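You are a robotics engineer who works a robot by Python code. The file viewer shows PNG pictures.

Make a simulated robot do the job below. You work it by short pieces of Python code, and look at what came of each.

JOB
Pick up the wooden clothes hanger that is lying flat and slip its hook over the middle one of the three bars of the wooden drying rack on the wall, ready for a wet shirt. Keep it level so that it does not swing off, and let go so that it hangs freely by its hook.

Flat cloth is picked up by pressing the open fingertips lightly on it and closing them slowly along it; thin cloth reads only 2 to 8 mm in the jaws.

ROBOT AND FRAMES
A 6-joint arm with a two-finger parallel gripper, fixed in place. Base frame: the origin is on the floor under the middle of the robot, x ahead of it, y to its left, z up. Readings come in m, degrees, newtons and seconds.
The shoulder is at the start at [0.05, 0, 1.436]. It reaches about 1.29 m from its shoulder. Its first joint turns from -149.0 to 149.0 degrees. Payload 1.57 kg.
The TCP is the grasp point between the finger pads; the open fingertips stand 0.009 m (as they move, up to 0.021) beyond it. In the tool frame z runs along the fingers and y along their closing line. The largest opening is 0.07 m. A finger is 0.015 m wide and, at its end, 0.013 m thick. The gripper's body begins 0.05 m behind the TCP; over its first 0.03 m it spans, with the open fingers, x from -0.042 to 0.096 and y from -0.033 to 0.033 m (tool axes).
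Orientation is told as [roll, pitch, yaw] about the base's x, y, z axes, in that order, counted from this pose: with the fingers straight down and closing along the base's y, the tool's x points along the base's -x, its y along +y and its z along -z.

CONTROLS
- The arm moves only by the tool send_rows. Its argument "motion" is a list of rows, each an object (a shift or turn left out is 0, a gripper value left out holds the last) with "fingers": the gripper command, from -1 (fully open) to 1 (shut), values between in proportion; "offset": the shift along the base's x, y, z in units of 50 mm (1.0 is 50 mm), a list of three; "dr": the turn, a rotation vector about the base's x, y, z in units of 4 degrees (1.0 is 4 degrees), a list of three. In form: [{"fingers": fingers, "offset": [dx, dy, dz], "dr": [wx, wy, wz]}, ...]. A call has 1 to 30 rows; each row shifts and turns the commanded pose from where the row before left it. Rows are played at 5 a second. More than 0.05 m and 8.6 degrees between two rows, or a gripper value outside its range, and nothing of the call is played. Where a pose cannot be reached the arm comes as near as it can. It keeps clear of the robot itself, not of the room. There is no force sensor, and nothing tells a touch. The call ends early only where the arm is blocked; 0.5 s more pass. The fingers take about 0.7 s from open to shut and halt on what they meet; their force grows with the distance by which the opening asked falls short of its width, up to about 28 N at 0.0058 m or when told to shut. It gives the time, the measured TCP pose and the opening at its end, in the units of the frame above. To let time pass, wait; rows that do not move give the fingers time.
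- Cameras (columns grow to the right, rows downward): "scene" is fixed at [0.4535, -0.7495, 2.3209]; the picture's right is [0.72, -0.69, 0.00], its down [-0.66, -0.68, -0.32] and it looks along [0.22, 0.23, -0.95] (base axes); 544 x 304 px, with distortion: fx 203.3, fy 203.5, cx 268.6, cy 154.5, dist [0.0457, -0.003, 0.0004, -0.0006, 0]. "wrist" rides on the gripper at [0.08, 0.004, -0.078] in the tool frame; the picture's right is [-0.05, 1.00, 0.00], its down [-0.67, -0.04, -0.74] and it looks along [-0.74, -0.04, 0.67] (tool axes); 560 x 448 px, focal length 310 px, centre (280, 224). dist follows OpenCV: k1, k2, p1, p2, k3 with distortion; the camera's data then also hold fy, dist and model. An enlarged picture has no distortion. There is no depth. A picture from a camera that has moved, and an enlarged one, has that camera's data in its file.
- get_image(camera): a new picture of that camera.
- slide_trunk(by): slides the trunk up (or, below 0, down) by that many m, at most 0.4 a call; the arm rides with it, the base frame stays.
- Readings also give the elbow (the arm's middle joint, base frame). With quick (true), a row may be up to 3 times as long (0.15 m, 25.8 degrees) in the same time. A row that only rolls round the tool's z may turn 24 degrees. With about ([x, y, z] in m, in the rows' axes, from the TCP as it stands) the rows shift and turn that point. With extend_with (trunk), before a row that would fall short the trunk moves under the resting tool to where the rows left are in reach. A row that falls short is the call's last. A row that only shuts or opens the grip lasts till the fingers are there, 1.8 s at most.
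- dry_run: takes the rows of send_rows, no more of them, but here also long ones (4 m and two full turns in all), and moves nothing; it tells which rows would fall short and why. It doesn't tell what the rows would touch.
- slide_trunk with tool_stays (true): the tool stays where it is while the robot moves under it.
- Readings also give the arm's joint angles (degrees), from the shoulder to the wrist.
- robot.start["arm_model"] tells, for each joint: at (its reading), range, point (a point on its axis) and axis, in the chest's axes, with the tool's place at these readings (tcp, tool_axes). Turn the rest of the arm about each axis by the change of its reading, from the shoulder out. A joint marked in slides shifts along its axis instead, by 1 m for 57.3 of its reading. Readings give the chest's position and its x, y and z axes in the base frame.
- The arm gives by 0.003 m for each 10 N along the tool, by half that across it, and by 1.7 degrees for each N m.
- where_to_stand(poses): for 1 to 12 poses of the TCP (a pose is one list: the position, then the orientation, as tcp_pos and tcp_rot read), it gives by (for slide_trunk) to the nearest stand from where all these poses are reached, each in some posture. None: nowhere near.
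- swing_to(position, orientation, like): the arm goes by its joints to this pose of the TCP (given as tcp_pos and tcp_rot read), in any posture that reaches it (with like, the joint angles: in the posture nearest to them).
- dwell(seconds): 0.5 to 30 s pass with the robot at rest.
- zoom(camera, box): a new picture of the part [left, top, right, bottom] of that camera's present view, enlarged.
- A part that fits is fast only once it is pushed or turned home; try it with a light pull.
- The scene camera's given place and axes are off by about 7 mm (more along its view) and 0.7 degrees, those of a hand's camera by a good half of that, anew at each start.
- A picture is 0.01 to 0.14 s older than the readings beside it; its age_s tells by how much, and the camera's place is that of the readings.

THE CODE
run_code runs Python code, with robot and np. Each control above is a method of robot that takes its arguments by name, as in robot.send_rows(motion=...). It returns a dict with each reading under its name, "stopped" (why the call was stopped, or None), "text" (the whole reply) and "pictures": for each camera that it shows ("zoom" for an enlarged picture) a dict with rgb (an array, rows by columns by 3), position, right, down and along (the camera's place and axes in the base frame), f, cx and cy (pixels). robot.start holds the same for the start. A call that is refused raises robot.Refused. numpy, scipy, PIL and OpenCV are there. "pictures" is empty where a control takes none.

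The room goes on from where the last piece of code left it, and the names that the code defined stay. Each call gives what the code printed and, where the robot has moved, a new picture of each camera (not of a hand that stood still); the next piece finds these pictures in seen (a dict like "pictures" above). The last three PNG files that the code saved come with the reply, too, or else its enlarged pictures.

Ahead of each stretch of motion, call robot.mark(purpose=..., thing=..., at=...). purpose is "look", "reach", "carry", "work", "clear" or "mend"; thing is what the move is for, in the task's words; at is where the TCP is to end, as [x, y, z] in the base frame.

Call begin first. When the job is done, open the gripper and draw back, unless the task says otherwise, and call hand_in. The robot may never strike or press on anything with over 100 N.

Request:
begin()

```text
The code runs in /workdir/runs/start0.
time: 0.0
tcp_pos: [0.5835, -0.1116, 1.2501]
tcp_rot: [-0.1, -0.1, 0.1]
opening: 0.0696
joint angles: [11.8, 0.0, 1.9, 1.9, 0.0, -90.0, -11.8]
elbow: [0.4881, -0.0923, 1.4359]
trunk travel left (down, up): [-0.931, 0.039]
chest position: [-0.0012, 0.0002, 1.4358]
chest axes: [[1.0, 0.0, 0.0001], [0.0, 1.0, 0.0], [-0.0001, 0.0, 1.0]]
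at 0 s; pictures: scene, wrist
```

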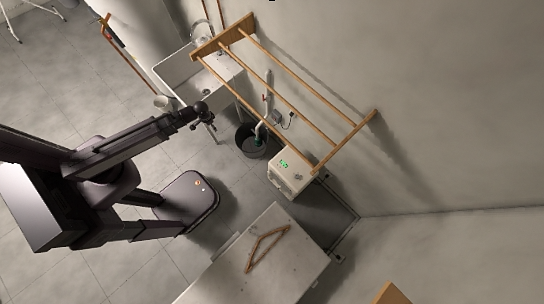

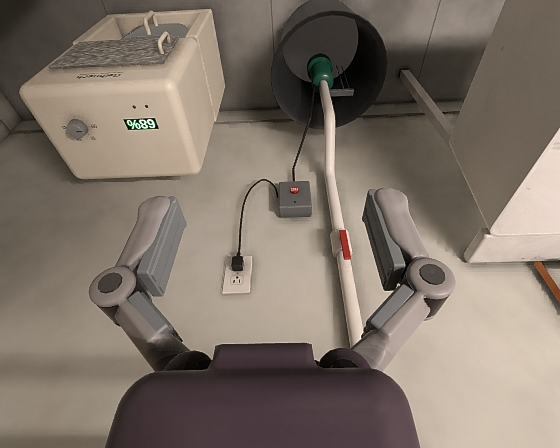

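```python
import json
s=robot.start
for k,v in s.items():
    if k!='pictures': print(k,v)
for k,p in s['pictures'].items():
    print(k,{a:b for a,b in p.items() if a!='rgb'})
z1=robot.zoom(camera='scene',box=[224,205,314,285])
z2=robot.zoom(camera='scene',box=[170,0,400,190])
for z in (z1,z2):
    print({a:b for a,b in z['pictures']['zoom'].items() if a!='rgb'},z['pictures']['zoom']['rgb'].shape)
```

```text
stopped None
text time: 0.0
tcp_pos: [0.5835, -0.1116, 1.2501]
tcp_rot: [-0.1, -0.1, 0.1]
opening: 0.0696
joint angles: [11.8, 0.0, 1.9, 1.9, 0.0, -90.0, -11.8]
elbow: [0.4881, -0.0923, 1.4359]
trunk travel left (down, up): [-0.931, 0.039]
chest position: [-0.0012, 0.0002, 1.4358]
chest axes: [[1.0, 0.0, 0.0001], [0.0, 1.0, 0.0], [-0.0001, 0.0, 1.0]]
time 0.0
tcp_pos [0.5835, -0.1116, 1.2501]
tcp_rot [-0.1, -0.1, 0.1]
opening 0.0696
joint angles [11.8, 0.0, 1.9, 1.9, 0.0, -90.0, -11.8]
elbow [0.4881, -0.0923, 1.4359]
trunk travel left (down, up) [-0.931, 0.039]
chest position [-0.0012, 0.0002, 1.4358]
chest axes [[1.0, 0.0, 0.0001], [0.0, 1.0, 0.0], [-0.0001, 0.0, 1.0]]
arm_model {'at': [11.78, 0.01, 1.87, 1.87, -0.01, -90.0, -11.78], 'range': [[-147.0, 147.0], [0.0, 0.0], [0.0, 18.0], [0.0, 18.0], [-164.0, 164.0], [-115.0, 115.0], [-172.0, 172.0]], 'point': [[0.0501, 0.0, -0.1099], [0.0501, 0.0, 0.0001], [0.4344, -0.0802, 0.0001], [0.4859, -0.0909, 0.0001], [0.4859, -0.0909, 0.0001], [0.5838, -0.1113, 0.0001], [0.5838, -0.1113, -0.0649]], 'axis': [[-0.0001, 0.0, -1.0], [0.0, 0.0, 0.0], [0.9789, -0.2042, -0.0001], [0.9789, -0.2042, -0.0001], [0.9789, -0.2042, -0.0001], [-0.2042, -0.9789, 0.0001], [-0.0001, -0.0001, -1.0]], 'slides': [False, False, True, True, False, False, False], 'tcp': [0.5838, -0.1113, -0.186], 'tool_axes': [[-1.0, 0.0, 0.0001], [0.0, 1.0, -0.0001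], [-0.0001, -0.0001, -1.0]]}
scene {'position': array([ 0.4535, -0.7495,  2.3209]), 'right': array([ 0.7218, -0.6921,  0.    ]), 'down': array([-0.656 , -0.6842, -0.3188]), 'along': array([ 0.2206,  0.2301, -0.9478]), 'f': 203.3, 'cx': 268.6, 'cy': 154.5, 'fy': 203.5, 'dist': array([ 0.0457, -0.003 ,  0.0004, -0.0006,  0.    ]), 'model': 'radial', 'age_s': 0.023}
wrist {'position': array([ 0.504 , -0.1066,  1.328 ]), 'right': array([5.340e-02, 9.986e-01, 6.000e-04]), 'down': array([ 0.6658, -0.036 ,  0.7453]), 'along': array([ 0.7443, -0.0394, -0.6667]), 'f': 310.1, 'cx': 280.0, 'cy': 224.0, 'age_s': 0.02}
{'position': array([ 0.4535, -0.7495,  2.3209]), 'right': array([ 0.7218, -0.6921,  0.    ]), 'down': array([-0.656 , -0.6842, -0.3188]), 'along': array([ 0.2206,  0.2301, -0.9478]), 'f': 802.2, 'cx': 270.4, 'cy': -198.2, 'age_s': 0.023} (307, 544, 3)
{'position': array([ 0.4535, -0.7495,  2.3209]), 'right': array([ 0.7218, -0.6921,  0.    ]), 'down': array([-0.656 , -0.6842, -0.3188]), 'along': array([ 0.2206,  0.2301, -0.9478]), 'f': 335.3, 'cx': 245.7, 'cy': 248.7, 'age_s': 0.023} (307, 544, 3)
at 0 s; pictures: 002_zoom.png, 003_zoom.png
```

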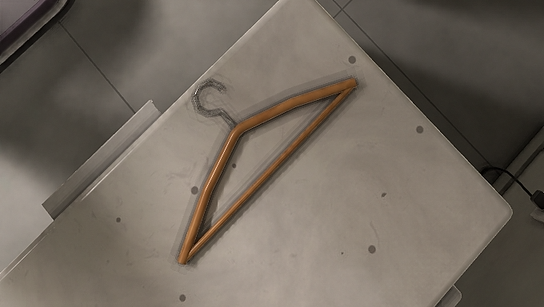

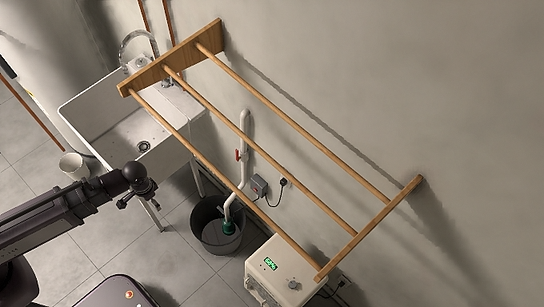

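```python
import cv2
from PIL import Image
def save(p,name,scale=1):
    im=Image.fromarray(p['rgb'] if isinstance(p,dict) else p)
    if scale!=1: im=im.resize((int(im.width*scale),int(im.height*scale)),Image.LANCZOS)
    im.save(name)
def ray(p,u,v):
    if p.get('dist') is not None and np.any(p['dist']):
        K=np.array([[p['f'],0,p['cx']],[0,p.get('fy',p['f']),p['cy']],[0,0,1]])
        x,y=cv2.undistortPoints(np.array([[[u,v]]],float),K,np.array(p['dist']))[0,0]
    else:
        x=(u-p['cx'])/p['f'];y=(v-p['cy'])/p.get('fy',p['f'])
    d=np.array(p['along'])+x*np.array(p['right'])+y*np.array(p['down'])
    return np.array(p['position']),d/np.linalg.norm(d)
def hit(p,u,v,val,ax=2):
    o,d=ray(p,u,v);return o+d*(val-o[ax])/d[ax]
def proj(p,P):
    P=np.atleast_2d(P)-p['position']
    c=np.stack([P@p['right'],P@p['down'],P@p['along']],1)
    x=c[:,0]/c[:,2];y=c[:,1]/c[:,2]
    if p.get('dist') is not None:
        k1,k2,p1,p2,k3=p['dist'];r2=x*x+y*y;g=1+k1*r2+k2*r2**2+k3*r2**3
        x,y=x*g+2*p1*x*y+p2*(r2+2*x*x),y*g+p1*(r2+2*y*y)+2*p2*x*y
    return np.stack([p['f']*x+p['cx'],p.get('fy',p['f'])*y+p['cy']],1)
def zm(cam,box): return robot.zoom(camera=cam,box=box)['pictures']['zoom']
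ZH=zm('scene',[235,218,300,278]); save(ZH,'zh.png',2)
ZR=zm('scene',[290,95,400,190]); save(ZR,'zr.png',2)
ZL=zm('scene',[180,5,280,80]); save(ZL,'zl.png',2)
S0=robot.start['pictures']['scene'];W0=robot.start['pictures']['wrist']
for z in (ZH,ZR,ZL):print(z['f'],z['cx'],z['cy'],z['rgb'].shape)
```

```text
1071.4 277.5 -332.6 (307, 544, 3)
659.8 27.7 192.1 (307, 544, 3)
858.6 432.3 616.9 (307, 544, 3)
at 0 s; pictures: zh.png, zr.png, zl.png
```

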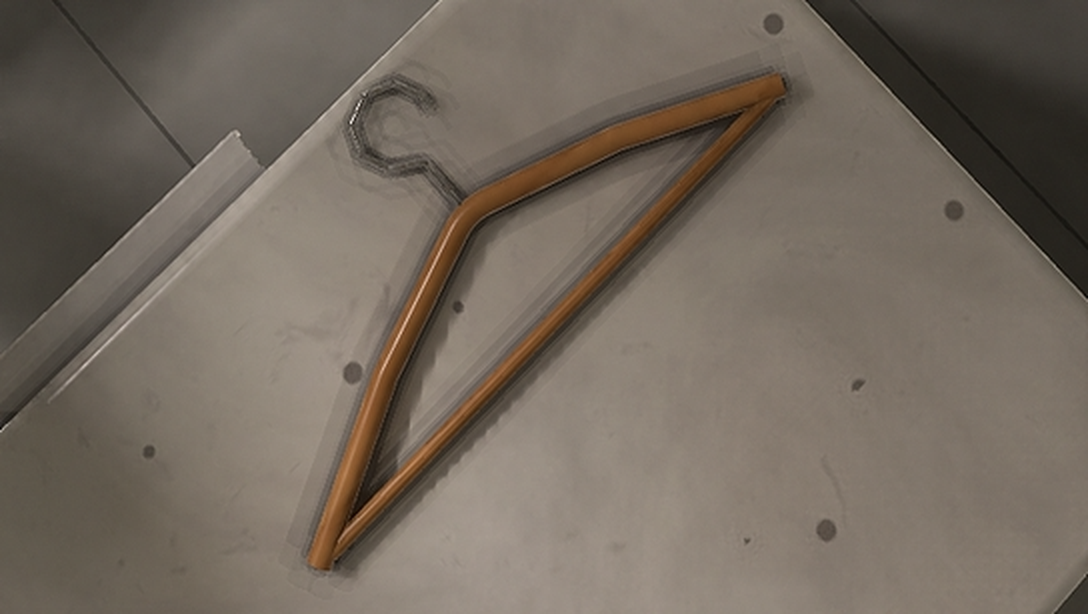

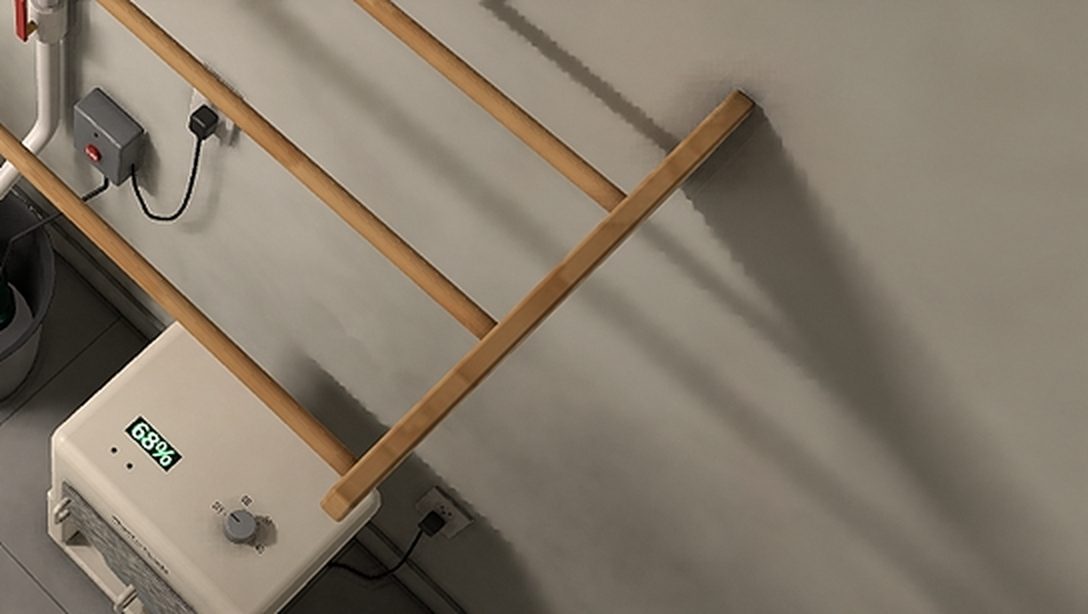

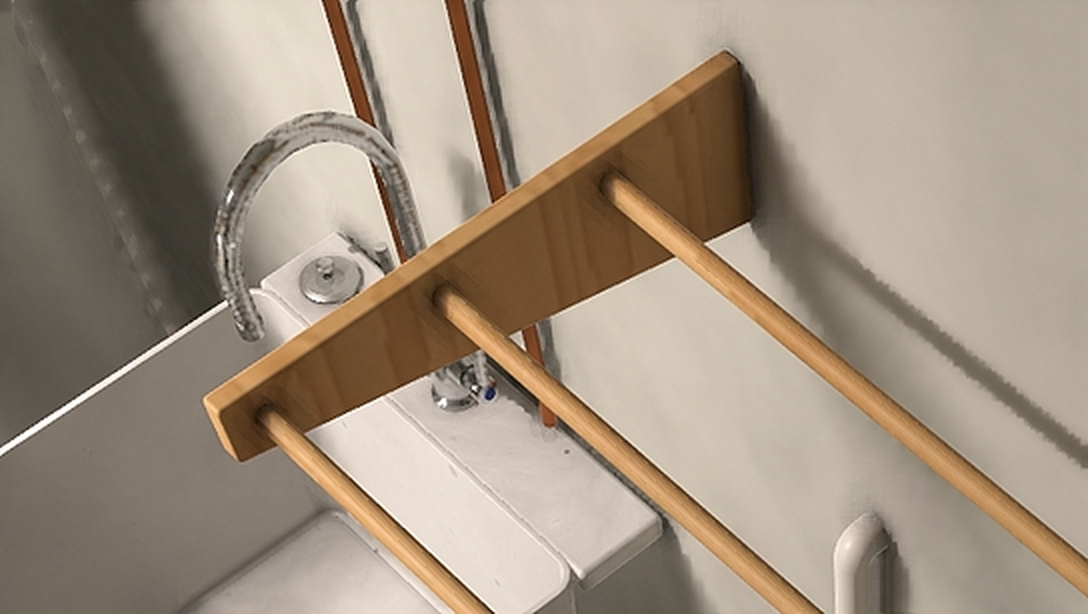

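```python
save(S0,'s0.png',3); save(W0,'w0.png',2)
ZF=zm('scene',[270,160,400,304]); save(ZF,'zf.png',2.5)
```

```text
at 0 s; pictures: s0.png, w0.png, zf.png
```

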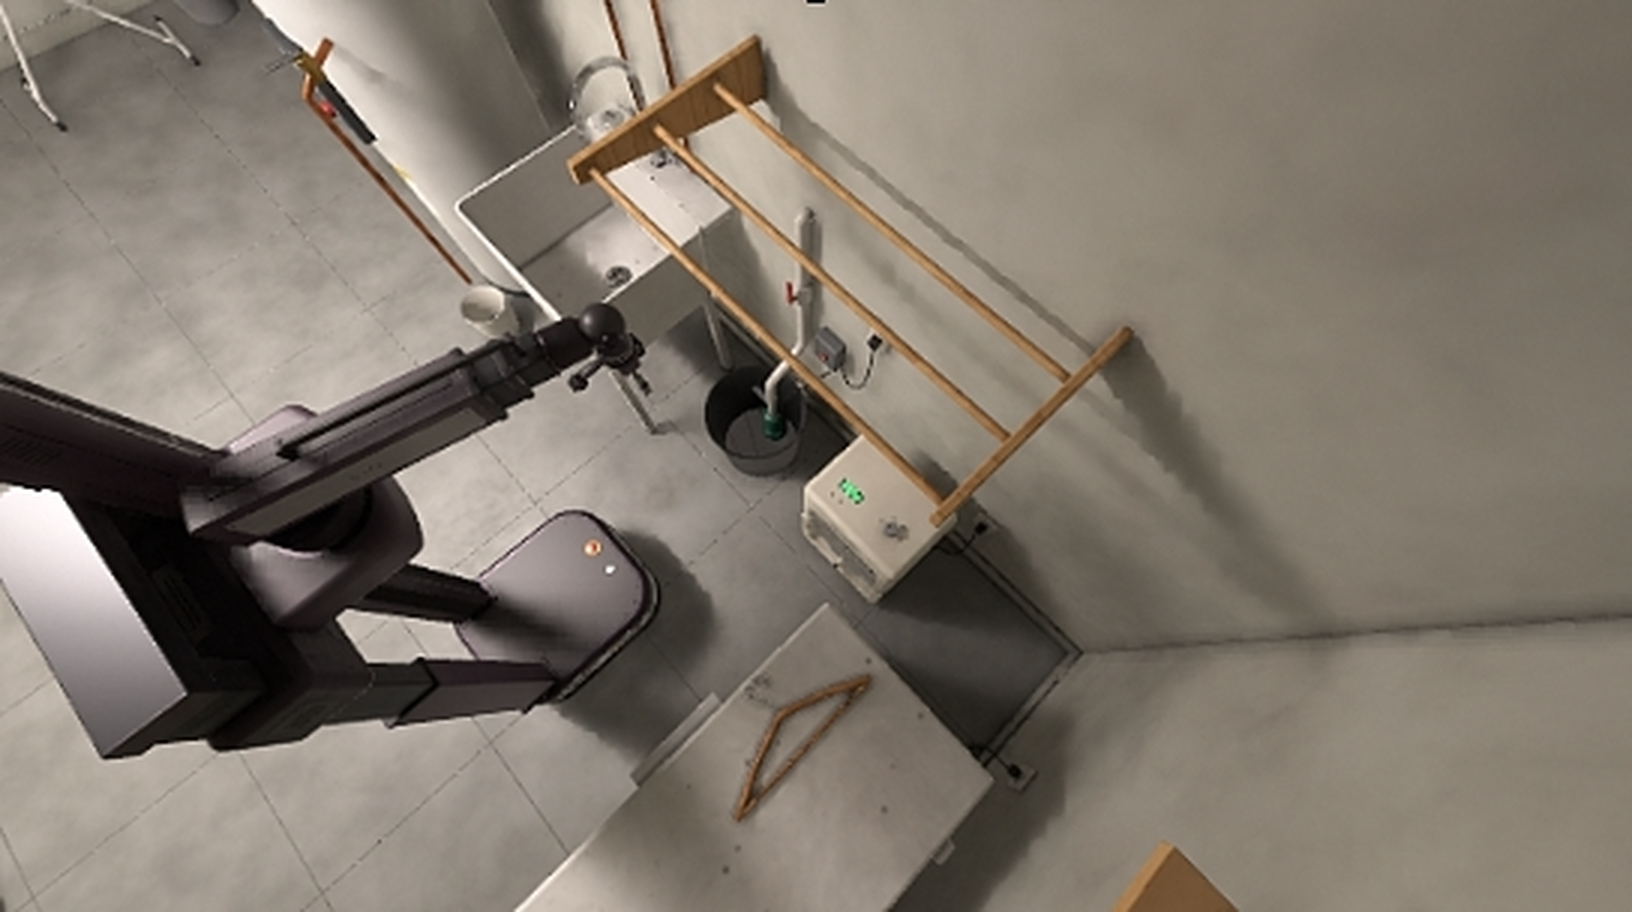

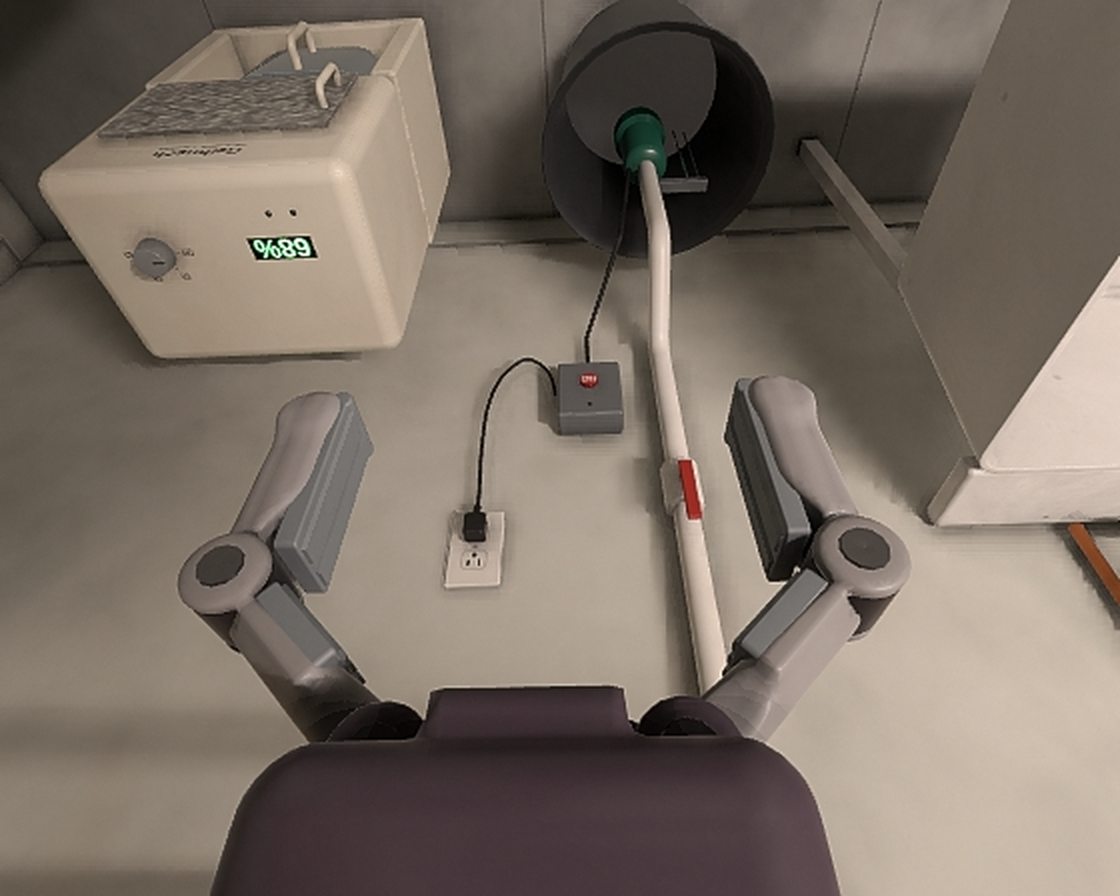

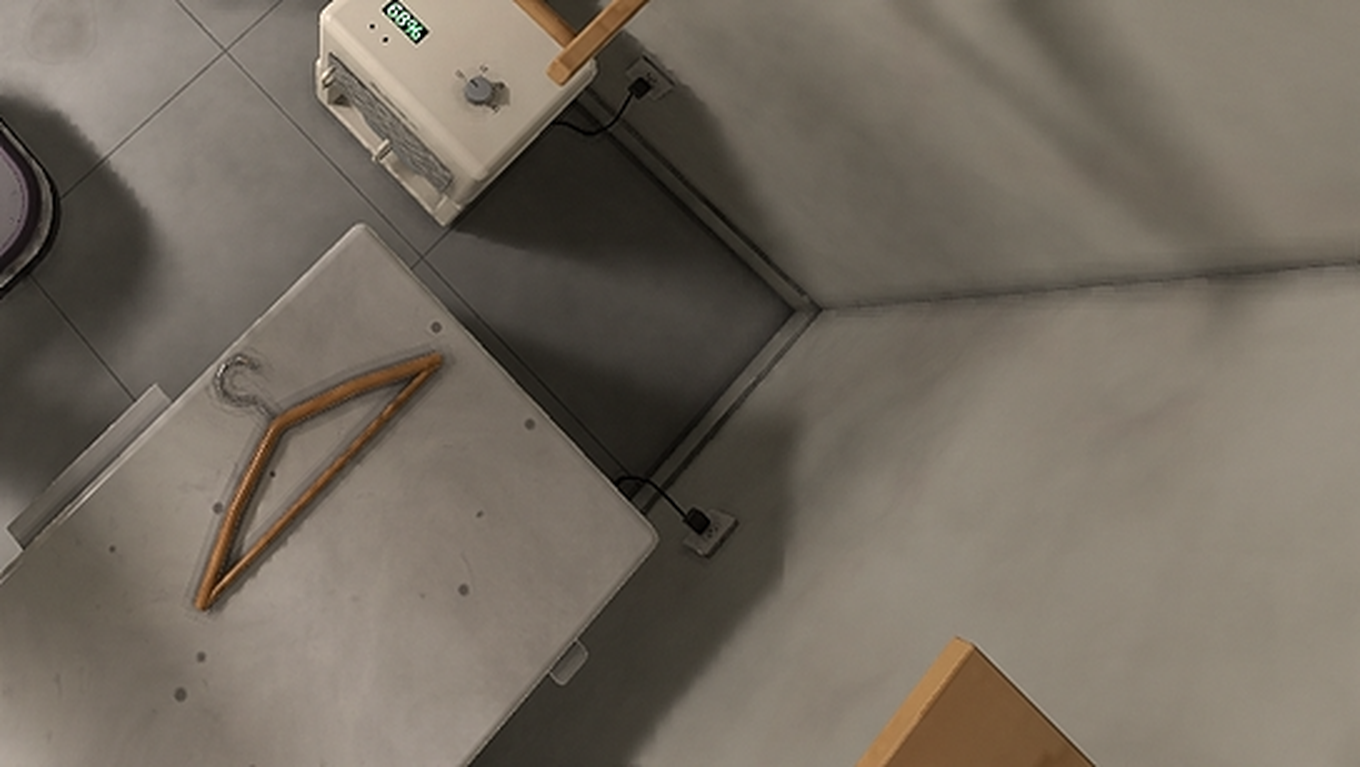

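```python
np.set_printoptions(precision=4,suppress=True)
print('corner floor',hit(ZF,793/2.5,310/2.5,0), hit(ZF,600/2.5,130/2.5,0),hit(ZF,640/2.5,480/2.5,0))
print('wrist wall foot',hit(W0,480/2,222/2,0),hit(W0,850/2,207/2,0))
def tri(*obs):
    A=np.zeros((3,3));b=np.zeros(3)
    rs=[ray(*o) for o in obs]
    for o,d in rs:
        M=np.eye(3)-np.outer(d,d);A+=M;b+=M@o
    P=np.linalg.solve(A,b)
    return P,[float(np.linalg.norm(np.cross(P-o,d))) for o,d in rs]
print('red button',tri((ZR,93/2,152/2),(W0,589/2,379/2)))
print('plug',tri((ZR,203/2,122/2),(W0,475/2,525/2)))
print('dial',tri((ZR,240/2,526/2),(W0,153/2,258/2)))
for xw in (1.2,1.25,1.3):
    print(xw,hit(ZR,745/2,97/2,xw,0),hit(ZL,729/2,55/2,xw,0),hit(ZL,751/2,220/2,xw,0))
for h in (.8,.85,.9):
    print(h,[hit(ZH,u/2,v/2,h) for u,v in [(783,83),(320,567),(468,208),(385,115)]])
```

```text
corner floor [ 1.1766 -1.3533  0.    ] [ 1.1696 -0.8449  0.    ] [ 0.7205 -1.3463  0.    ]
wrist wall foot [ 1.2042 -0.3261  0.    ] [1.2132 0.5067 0.    ]
red button (array([ 1.1485, -0.1026,  0.5999]), [0.009579061473990423, 0.009579061473990768])
plug (array([ 1.1778, -0.262 ,  0.8492]), [0.008190150255698518, 0.00819015025569849])
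dial (array([ 0.8934, -0.644 ,  0.6255]), [0.0066664121766649344, 0.006666412176665105])
1.2 [ 1.2    -0.732   1.4355] [1.2    0.1679 1.4345] [1.2    0.1565 1.3086]
1.25 [ 1.25   -0.7309  1.3761] [1.25   0.2293 1.3752] [1.25   0.2172 1.2408]
1.3 [ 1.3    -0.7297  1.3168] [1.3    0.2907 1.3158] [1.3    0.2779 1.173 ]
0.8 [array([ 0.5516, -0.8679,  0.8   ]), array([ 0.1365, -0.8671,  0.8   ]), array([ 0.3462, -0.7786,  0.8   ]), array([ 0.3455, -0.6982,  0.8   ])]
0.85 [array([ 0.5484, -0.864 ,  0.85  ]), array([ 0.1469, -0.8632,  0.85  ]), array([ 0.3497, -0.7776,  0.85  ]), array([ 0.3491, -0.6999,  0.85  ])]
0.9 [array([ 0.5452, -0.8601,  0.9   ]), array([ 0.1573, -0.8593,  0.9   ]), array([ 0.3533, -0.7767,  0.9   ]), array([ 0.3526, -0.7016,  0.9   ])]
at 0 s; pictures: none, as the robot has not moved
```

```python
ZW=zm('scene',[140,90,230,145]); save(ZW,'zw.png',2)
print(proj(ZW,[[0.5835,-0.1116,1.2501],[0.5835,-0.1113,1.4358],[0.4881,-0.0923,1.4359],[0.504,-0.1066,1.328]])*2, ZW['f'])
ZK=zm('scene',[240,218,270,244]); save(ZK,'zk.png',2); print(ZK['f'])
for z in (1.39,1.41,1.43):
    print(z,[hit(ZR,u/2,v/2,z) for u,v in [(345,463),(488,329),(617,201)]])
    print(z,[hit(ZL,u/2,v/2,z) for u,v in [(268,417),(446,297),(613,183)]])
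print('pipe top',hit(ZL,872/2,520/2,1.17,0))
print(robot.where_to_stand(poses=[[0.32,-0.79,0.87,0,0,25]]))
print(robot.where_to_stand(poses=[[0.92,-0.1,1.3,90,-25,0]]))
```

```text
[[801.7613 373.2444]
 [685.5708 179.4189]
 [484.6043 283.8125]
 [620.6919 394.4812]] 1142.3
2446.2
1.39 [array([ 0.7807, -0.7135,  1.39  ]), array([ 0.9363, -0.7178,  1.39  ]), array([ 1.0911, -0.718 ,  1.39  ])]
1.39 [array([0.7831, 0.1812, 1.39  ]), array([0.9377, 0.1792, 1.39  ]), array([1.092 , 0.1783, 1.39  ])]
1.41 [array([ 0.7737, -0.7143,  1.41  ]), array([ 0.9259, -0.7185,  1.41  ]), array([ 1.0774, -0.7187,  1.41  ])]
1.41 [array([0.776 , 0.1612, 1.41  ]), array([0.9273, 0.1593, 1.41  ]), array([1.0783, 0.1583, 1.41  ])]
1.43 [array([ 0.7666, -0.7151,  1.43  ]), array([ 0.9156, -0.7192,  1.43  ]), array([ 1.0637, -0.7194,  1.43  ])]
1.43 [array([0.7689, 0.1412, 1.43  ]), array([0.9169, 0.1393, 1.43  ]), array([1.0645, 0.1384, 1.43  ])]
pipe top [ 1.17   -0.0112  1.1441]
{'stopped': None, 'text': 'by: None', 'by': None, 'pictures': {}}
{'stopped': None, 'text': 'by: None', 'by': None, 'pictures': {}}
at 0 s; pictures: scene, wrist, zw.png, zk.png
```

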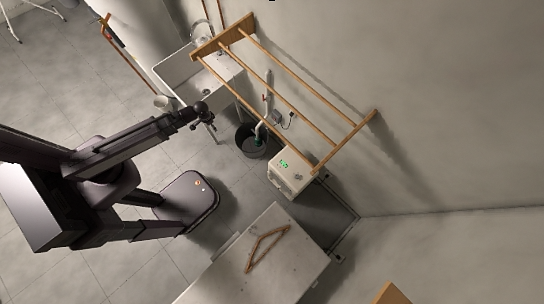

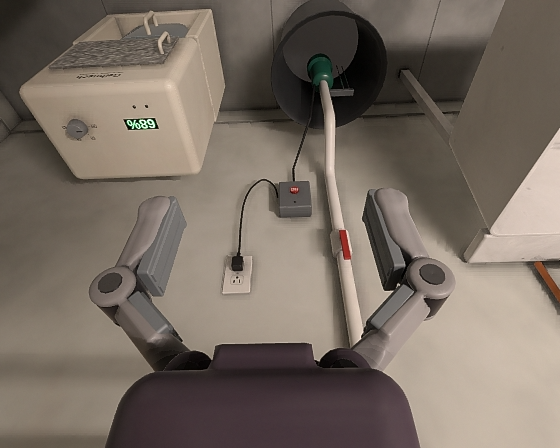

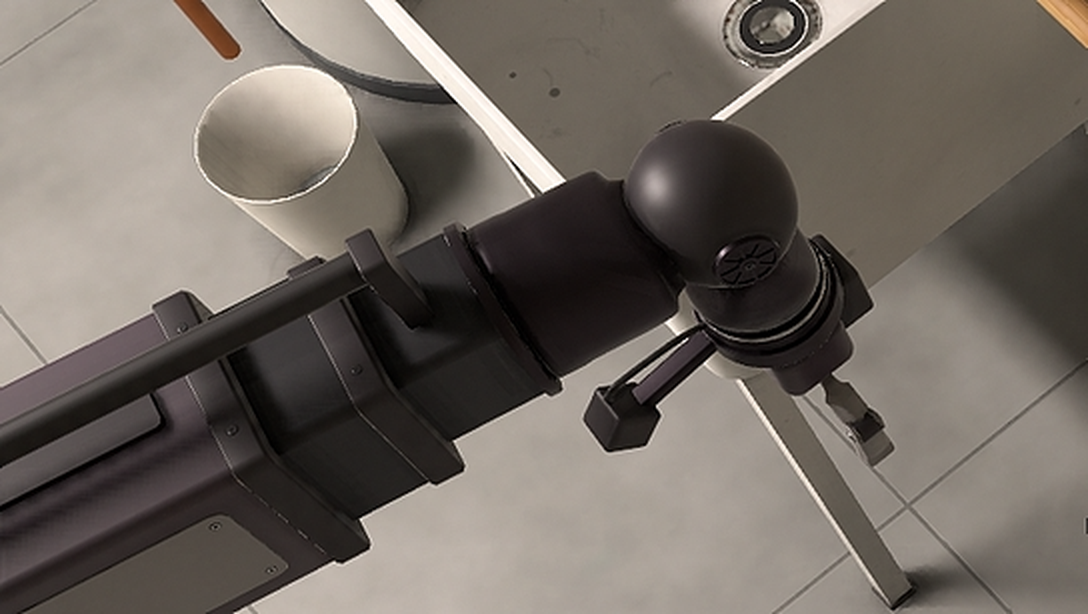

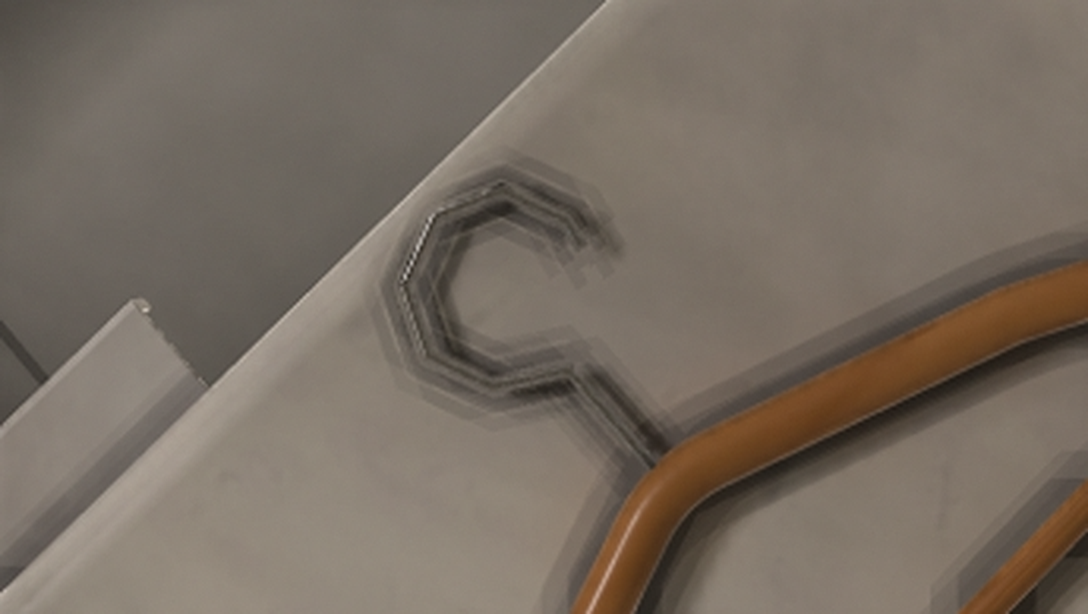

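```python
def dr(rows,**k):
    try:
        r=robot.dry_run(motion=rows,**k);print(r['text']);return r
    except robot.Refused as e: print('refused',e)
dr([{'offset':[0,0,-0.5]}]*16)
print('--')
dr([{'offset':[-0.26/0.05/15,-0.68/0.05/15,0]}]*15)
print('--')
dr([{'offset':[-0.26/0.05/15,-0.68/0.05/15,-0.25/0.05/15],'dr':[0,0,25/4/15]}]*15)
print('--')
for z in (0.85,0.87,0.9,0.95,1.0,1.25):
    print(z,robot.where_to_stand(poses=[[0.32,-0.79,z,0,0,0]])['text'])
# arm top
n=np.array([0.2042,0.9789,0]);P0=np.array([0.5835,-0.1113,1.4358])
for nm,(u,v) in dict(brtop=(360,238),brbase=(405,315),rod=(200,345),rod0=(0,440)).items():
    o,d=ray(ZW,(u-25)/2,(v-26)/2);P=o+d*((P0-o)@n)/(d@n);print(nm,P-P0)
print(proj(ZW,P0))
```

```text
would fall short: row 1, 2, 3, 4, 5, 6, 7, 8, 9, 10, 11, 12, 13, 14, 15, 16 (row 1: the arm can't take that pose from this posture; short by 0.025 m and 0.0 degrees; the last pose is in reach with the trunk moved by -0.4 m; with extend_with the robot looks for a place from which the rows are in reach)
--
every row is in reach
--
would fall short: row 1, 2, 3, 4, 5, 6, 7, 8, 9, 10, 11, 12, 13, 14, 15 (row 1: the arm can't take that pose from this posture; short by 0.047 m and 2.0 degrees; the last pose is in reach with the trunk moved by -0.25 m; with extend_with the robot looks for a place from which the rows are in reach)
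--
0.85 by: -0.4
0.87 by: None
0.9 by: None
0.95 by: -0.3
1.0 by: None
1.25 by: 0.0
brtop [-0.1227  0.0256  0.0828]
brbase [-0.1299  0.0271  0.0278]
rod [-0.1971  0.0411  0.0686]
rod0 [-0.2772  0.0578  0.0713]
[[342.7854  89.7094]]
at 0 s; pictures: scene, wrist
```

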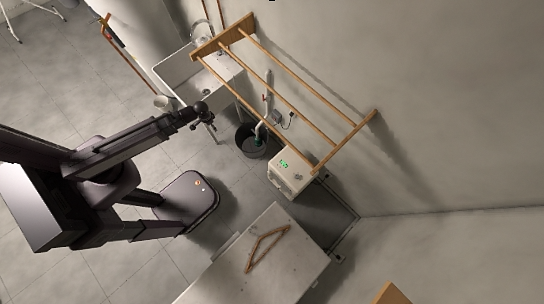

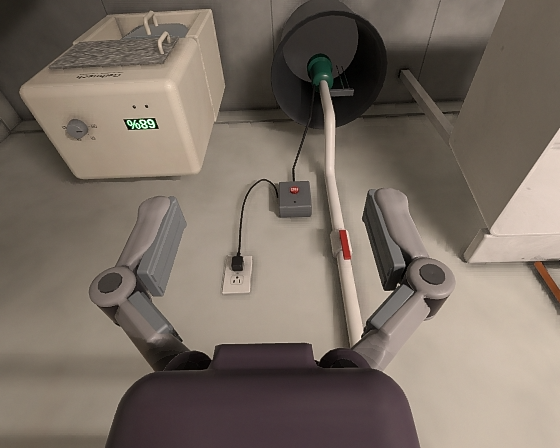

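```python
from scipy.spatial.transform import Rotation as Rot, Slerp
R0=np.diag([-1.,1,-1])
def Rof(rpy): return Rot.from_euler('xyz',rpy,degrees=True).as_matrix()@R0
def rpyof(R): return Rot.from_matrix(R@R0.T).as_euler('xyz',degrees=True)
st={'pos':np.array(robot.start['tcp_pos']),'rot':np.array(robot.start['tcp_rot'])}
LOG=[]
def upd(r):
    st['pos']=np.array(r['tcp_pos']);st['rot']=np.array(r['tcp_rot']);st['r']=r
    print(r['text']); 
    if r['stopped']: print('STOPPED',r['stopped'])
    return r
def ease(n,ramp=3):
    w=np.array([min(1,(i+1)/(ramp+1),(n-i)/(ramp+1)) for i in range(n)]);return np.cumsum(w)/w.sum()
def rows_from(poses,p0,Rs,fing=None):
    rows=[];p=p0;R=Rs
    for i,(q,Q) in enumerate(poses):
        row={'offset':((q-p)/0.05).tolist(),'dr':(np.degrees(Rot.from_matrix(Q@R.T).as_rotvec())/4).tolist()}
        if fing is not None: row['fingers']=float(fing[i])
        rows.append(row);p=q;R=Q
    return rows
def line(target,rpy,n,ramp=3,f0=None,f1=None):
    p0=st['pos'];Rs=Rof(st['rot']);s=ease(n,ramp)
    sl=Slerp([0,1],Rot.from_matrix([Rs,Rof(rpy)]))
    poses=[(p0+(np.array(target)-p0)*t,sl(min(t,1)).as_matrix()) for t in s]
    fing=None if f1 is None else [f0+(f1-f0)*min(1,t) for t in s]
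    return rows_from(poses,p0,Rs,fing)
def pic(cam='wrist'):
    r=robot.get_image(camera=cam);p=r['pictures'][cam];p['tcp']=st['pos'].copy();p['rot']=st['rot'].copy();return p
def wz(box):
    p=zm('wrist',box);p['tcp']=st['pos'].copy();p['rot']=st['rot'].copy();return p
WF0=wz([140,170,420,320])
rows=line([0.30,-0.80,1.2501],[0,0,0],19,f0=-1,f1=-0.2)
r=dr(rows)
if 'every row' in r['text']:
    robot.mark(purpose='reach',thing='wooden clothes hanger',at=[0.30,-0.80,1.25])
    upd(robot.send_rows(motion=rows))
    W1=pic(); save(W1,'w1.png',2)
```

```text
every row is in reach
time: 4.3
tcp_pos: [0.3002, -0.7988, 1.2492]
tcp_rot: [0.4, 0.0, 0.1]
opening: 0.0416
joint angles: [72.6, 0.0, 10.3, 10.3, 0.1, -90.4, -72.7]
elbow: [0.271, -0.7047, 1.4373]
joints allow a turn about the tool's z of: [240.0, -100.0]
trunk travel left (down, up): [-0.931, 0.039]
chest position: [-0.0013, 0.0001, 1.4358]
chest axes: [[1.0, 0.0, 0.0001], [0.0, 1.0, 0.0], [-0.0001, 0.0, 1.0]]
at 4 s; pictures: scene, wrist, w1.png
```

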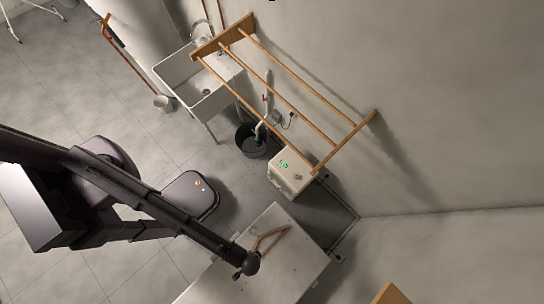

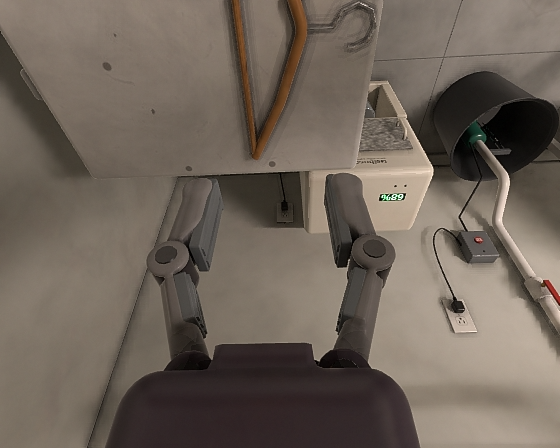

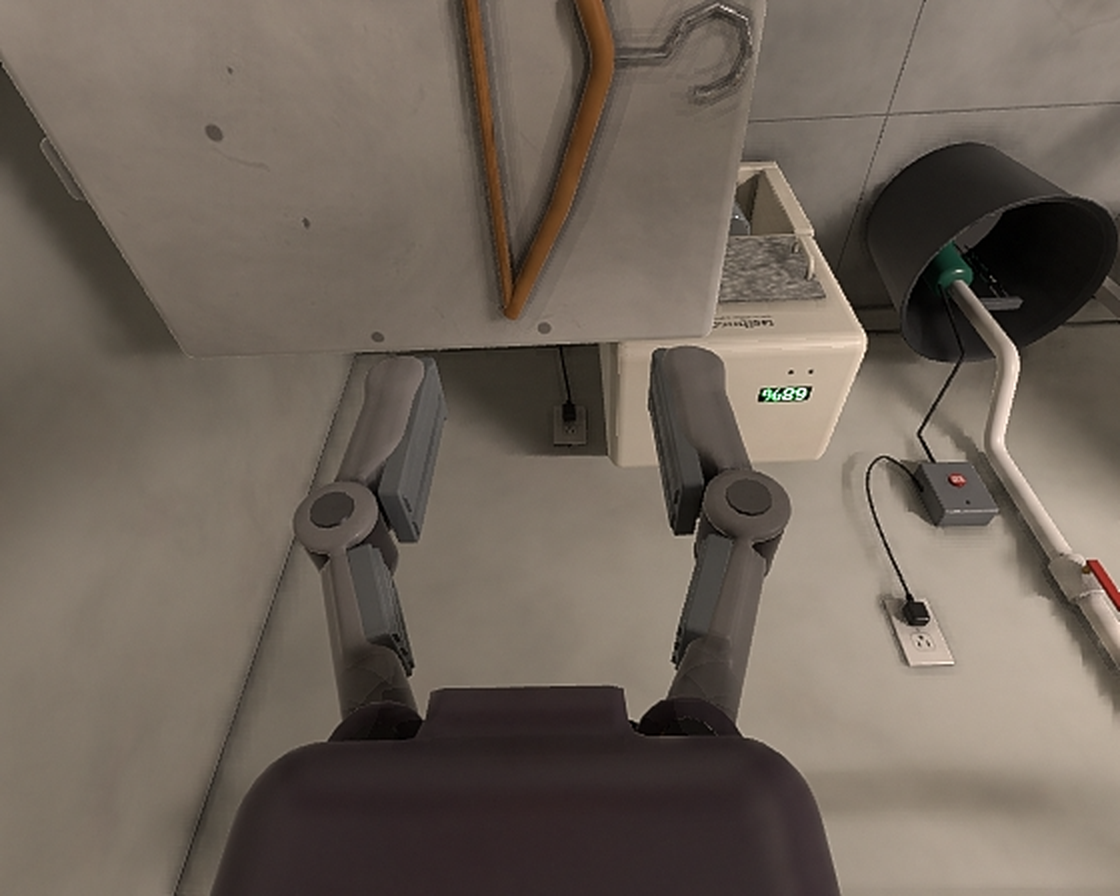

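```python
W1a=wz([90,0,400,190]); save(W1a,'w1a.png',2)
WF1=wz([140,160,420,310]); save(WF1,'wf1.png',2)
ZW1=zm('scene',[215,235,285,290]); save(ZW1,'zw1.png',2)
print(proj(ZW1,st['pos']+0.186*-Rof(st['rot'])[:,2])*2)
for nm,a,b in [('s1',(773,23),(544,328)),('s2',(954,210),(377,337)),('s3',(857,385),(306,223)),('s4',(826,530),(213,132)),('s5',(747,540),(230,70)),('apex',(468,208),(602,56)),('tip',(783,83),(511,314))]:
    print(nm,tri((ZH,a[0]/2,a[1]/2),(W1,b[0]/2,b[1]/2)))
print('red',tri((W1,957/2,480/2),(W0,589/2,379/2)))
print('plug',tri((W1,916/2,612/2),(W0,475/2,525/2)))
```

```text
[[532.4912 315.4556]]
s1 (array([ 0.5689, -0.8284,  0.8667]), [0.0042456026987005065, 0.004245602698700455])
s2 (array([ 0.5728, -0.986 ,  0.8622]), [0.004846440160557274, 0.00484644016055733])
s3 (array([ 0.4571, -1.0128,  0.8612]), [0.005368775104222617, 0.005368775104222798])
s4 (array([ 0.3863, -1.0567,  0.8559]), [0.004968055614081815, 0.0049680556140815875])
s5 (array([ 0.3479, -1.0274,  0.8546]), [0.005172679303804008, 0.0051726793038039875])
apex (array([ 0.3508, -0.7743,  0.8734]), [0.002905843569186647, 0.002905843569186256])
tip (array([ 0.5473, -0.8571,  0.8727]), [0.00513976743316539, 0.005139767433165395])
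red (array([ 1.1539, -0.0961,  0.6059]), [0.0014989659793583114, 0.001498965979358284])
plug (array([ 1.1824, -0.2563,  0.8537]), [0.0008294140937520894, 0.0008294140937522008])
at 4 s; pictures: w1a.png, wf1.png, zw1.png
```

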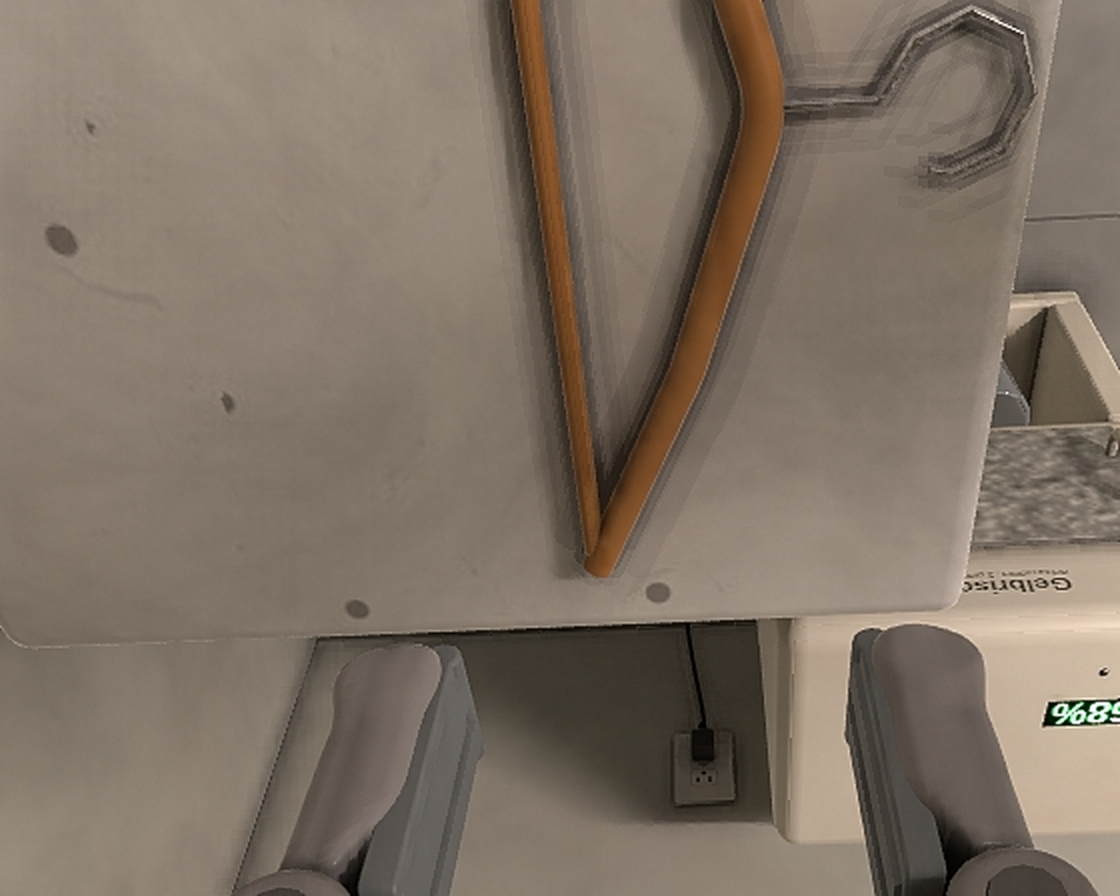

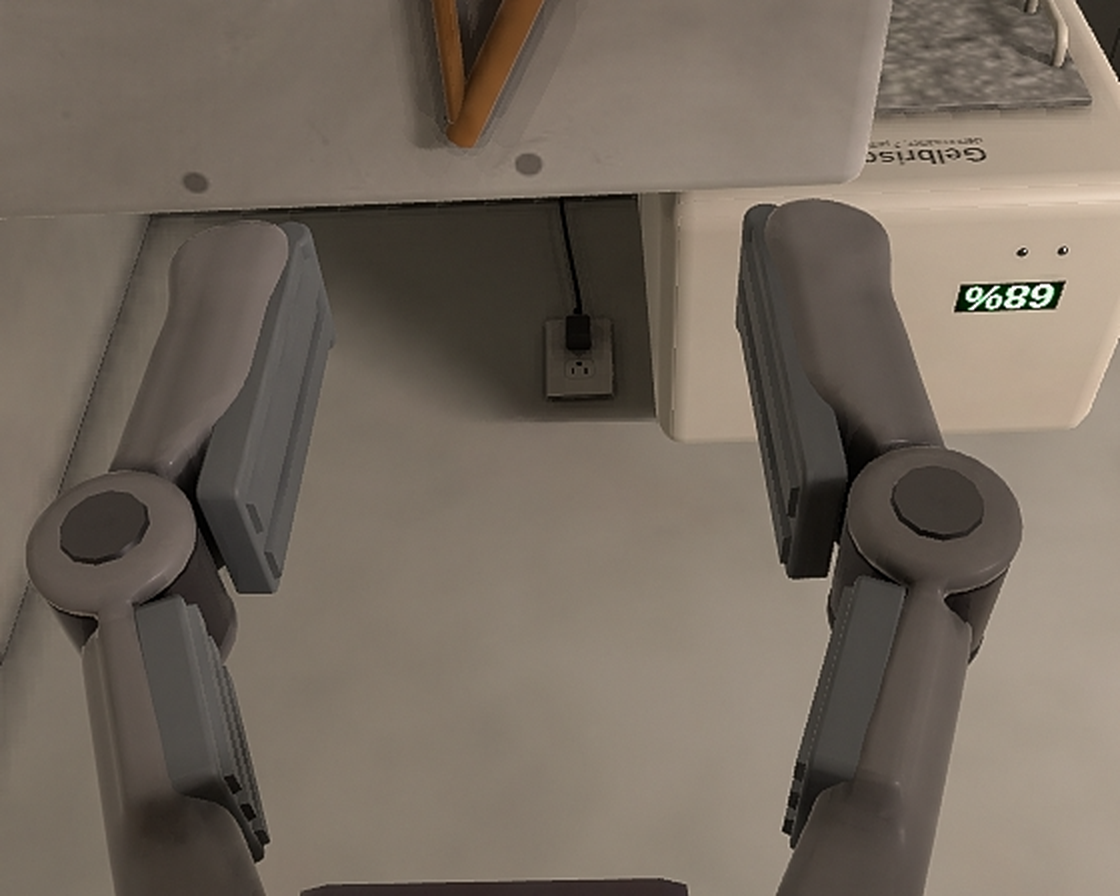

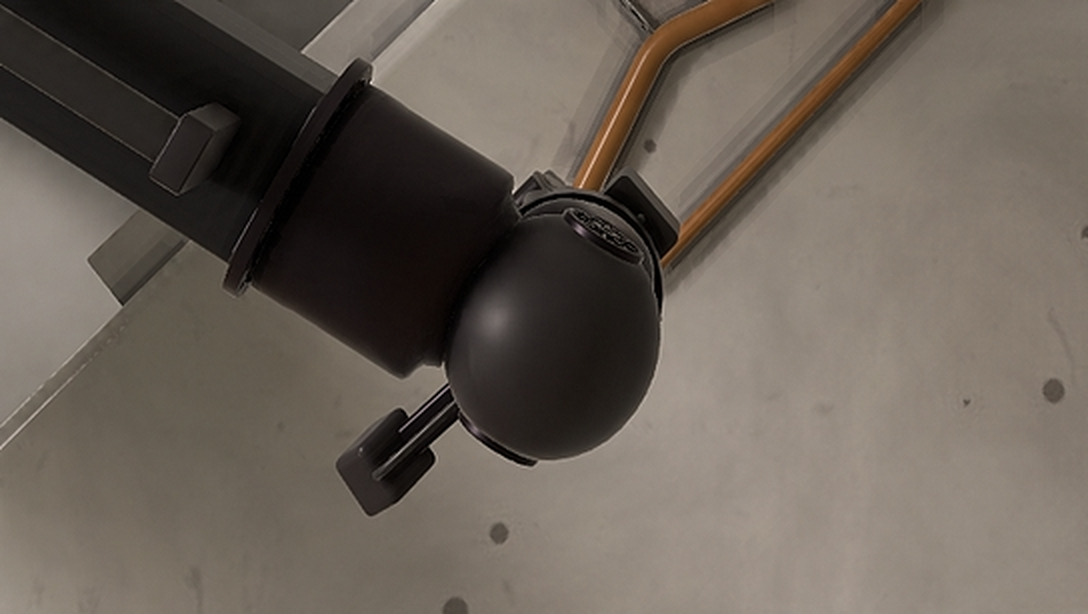

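```python
robot.mark(purpose='reach',thing='wooden clothes hanger',at=[0.30,-0.80,1.03])
upd(robot.slide_trunk(by=-0.22))
W2=pic(); save(W2,'w2.png',2)
W2a=wz([300,10,500,170]); save(W2a,'w2a.png',2)
```

```text
time: 7.2
tcp_pos: [0.2998, -0.7993, 1.0303]
tcp_rot: [0.4, 0.0, 0.1]
opening: 0.0416
joint angles: [72.6, 0.0, 10.3, 10.3, 0.1, -90.3, -72.7]
elbow: [0.2736, -0.7029, 1.2158]
trunk travel left (down, up): [-0.711, 0.259]
chest position: [0.002, -0.0008, 1.2158]
chest axes: [[1.0, 0.0, 0.0002], [0.0, 1.0, 0.0], [-0.0002, 0.0, 1.0]]
at 7 s; pictures: scene, wrist, w2.png, w2a.png
```

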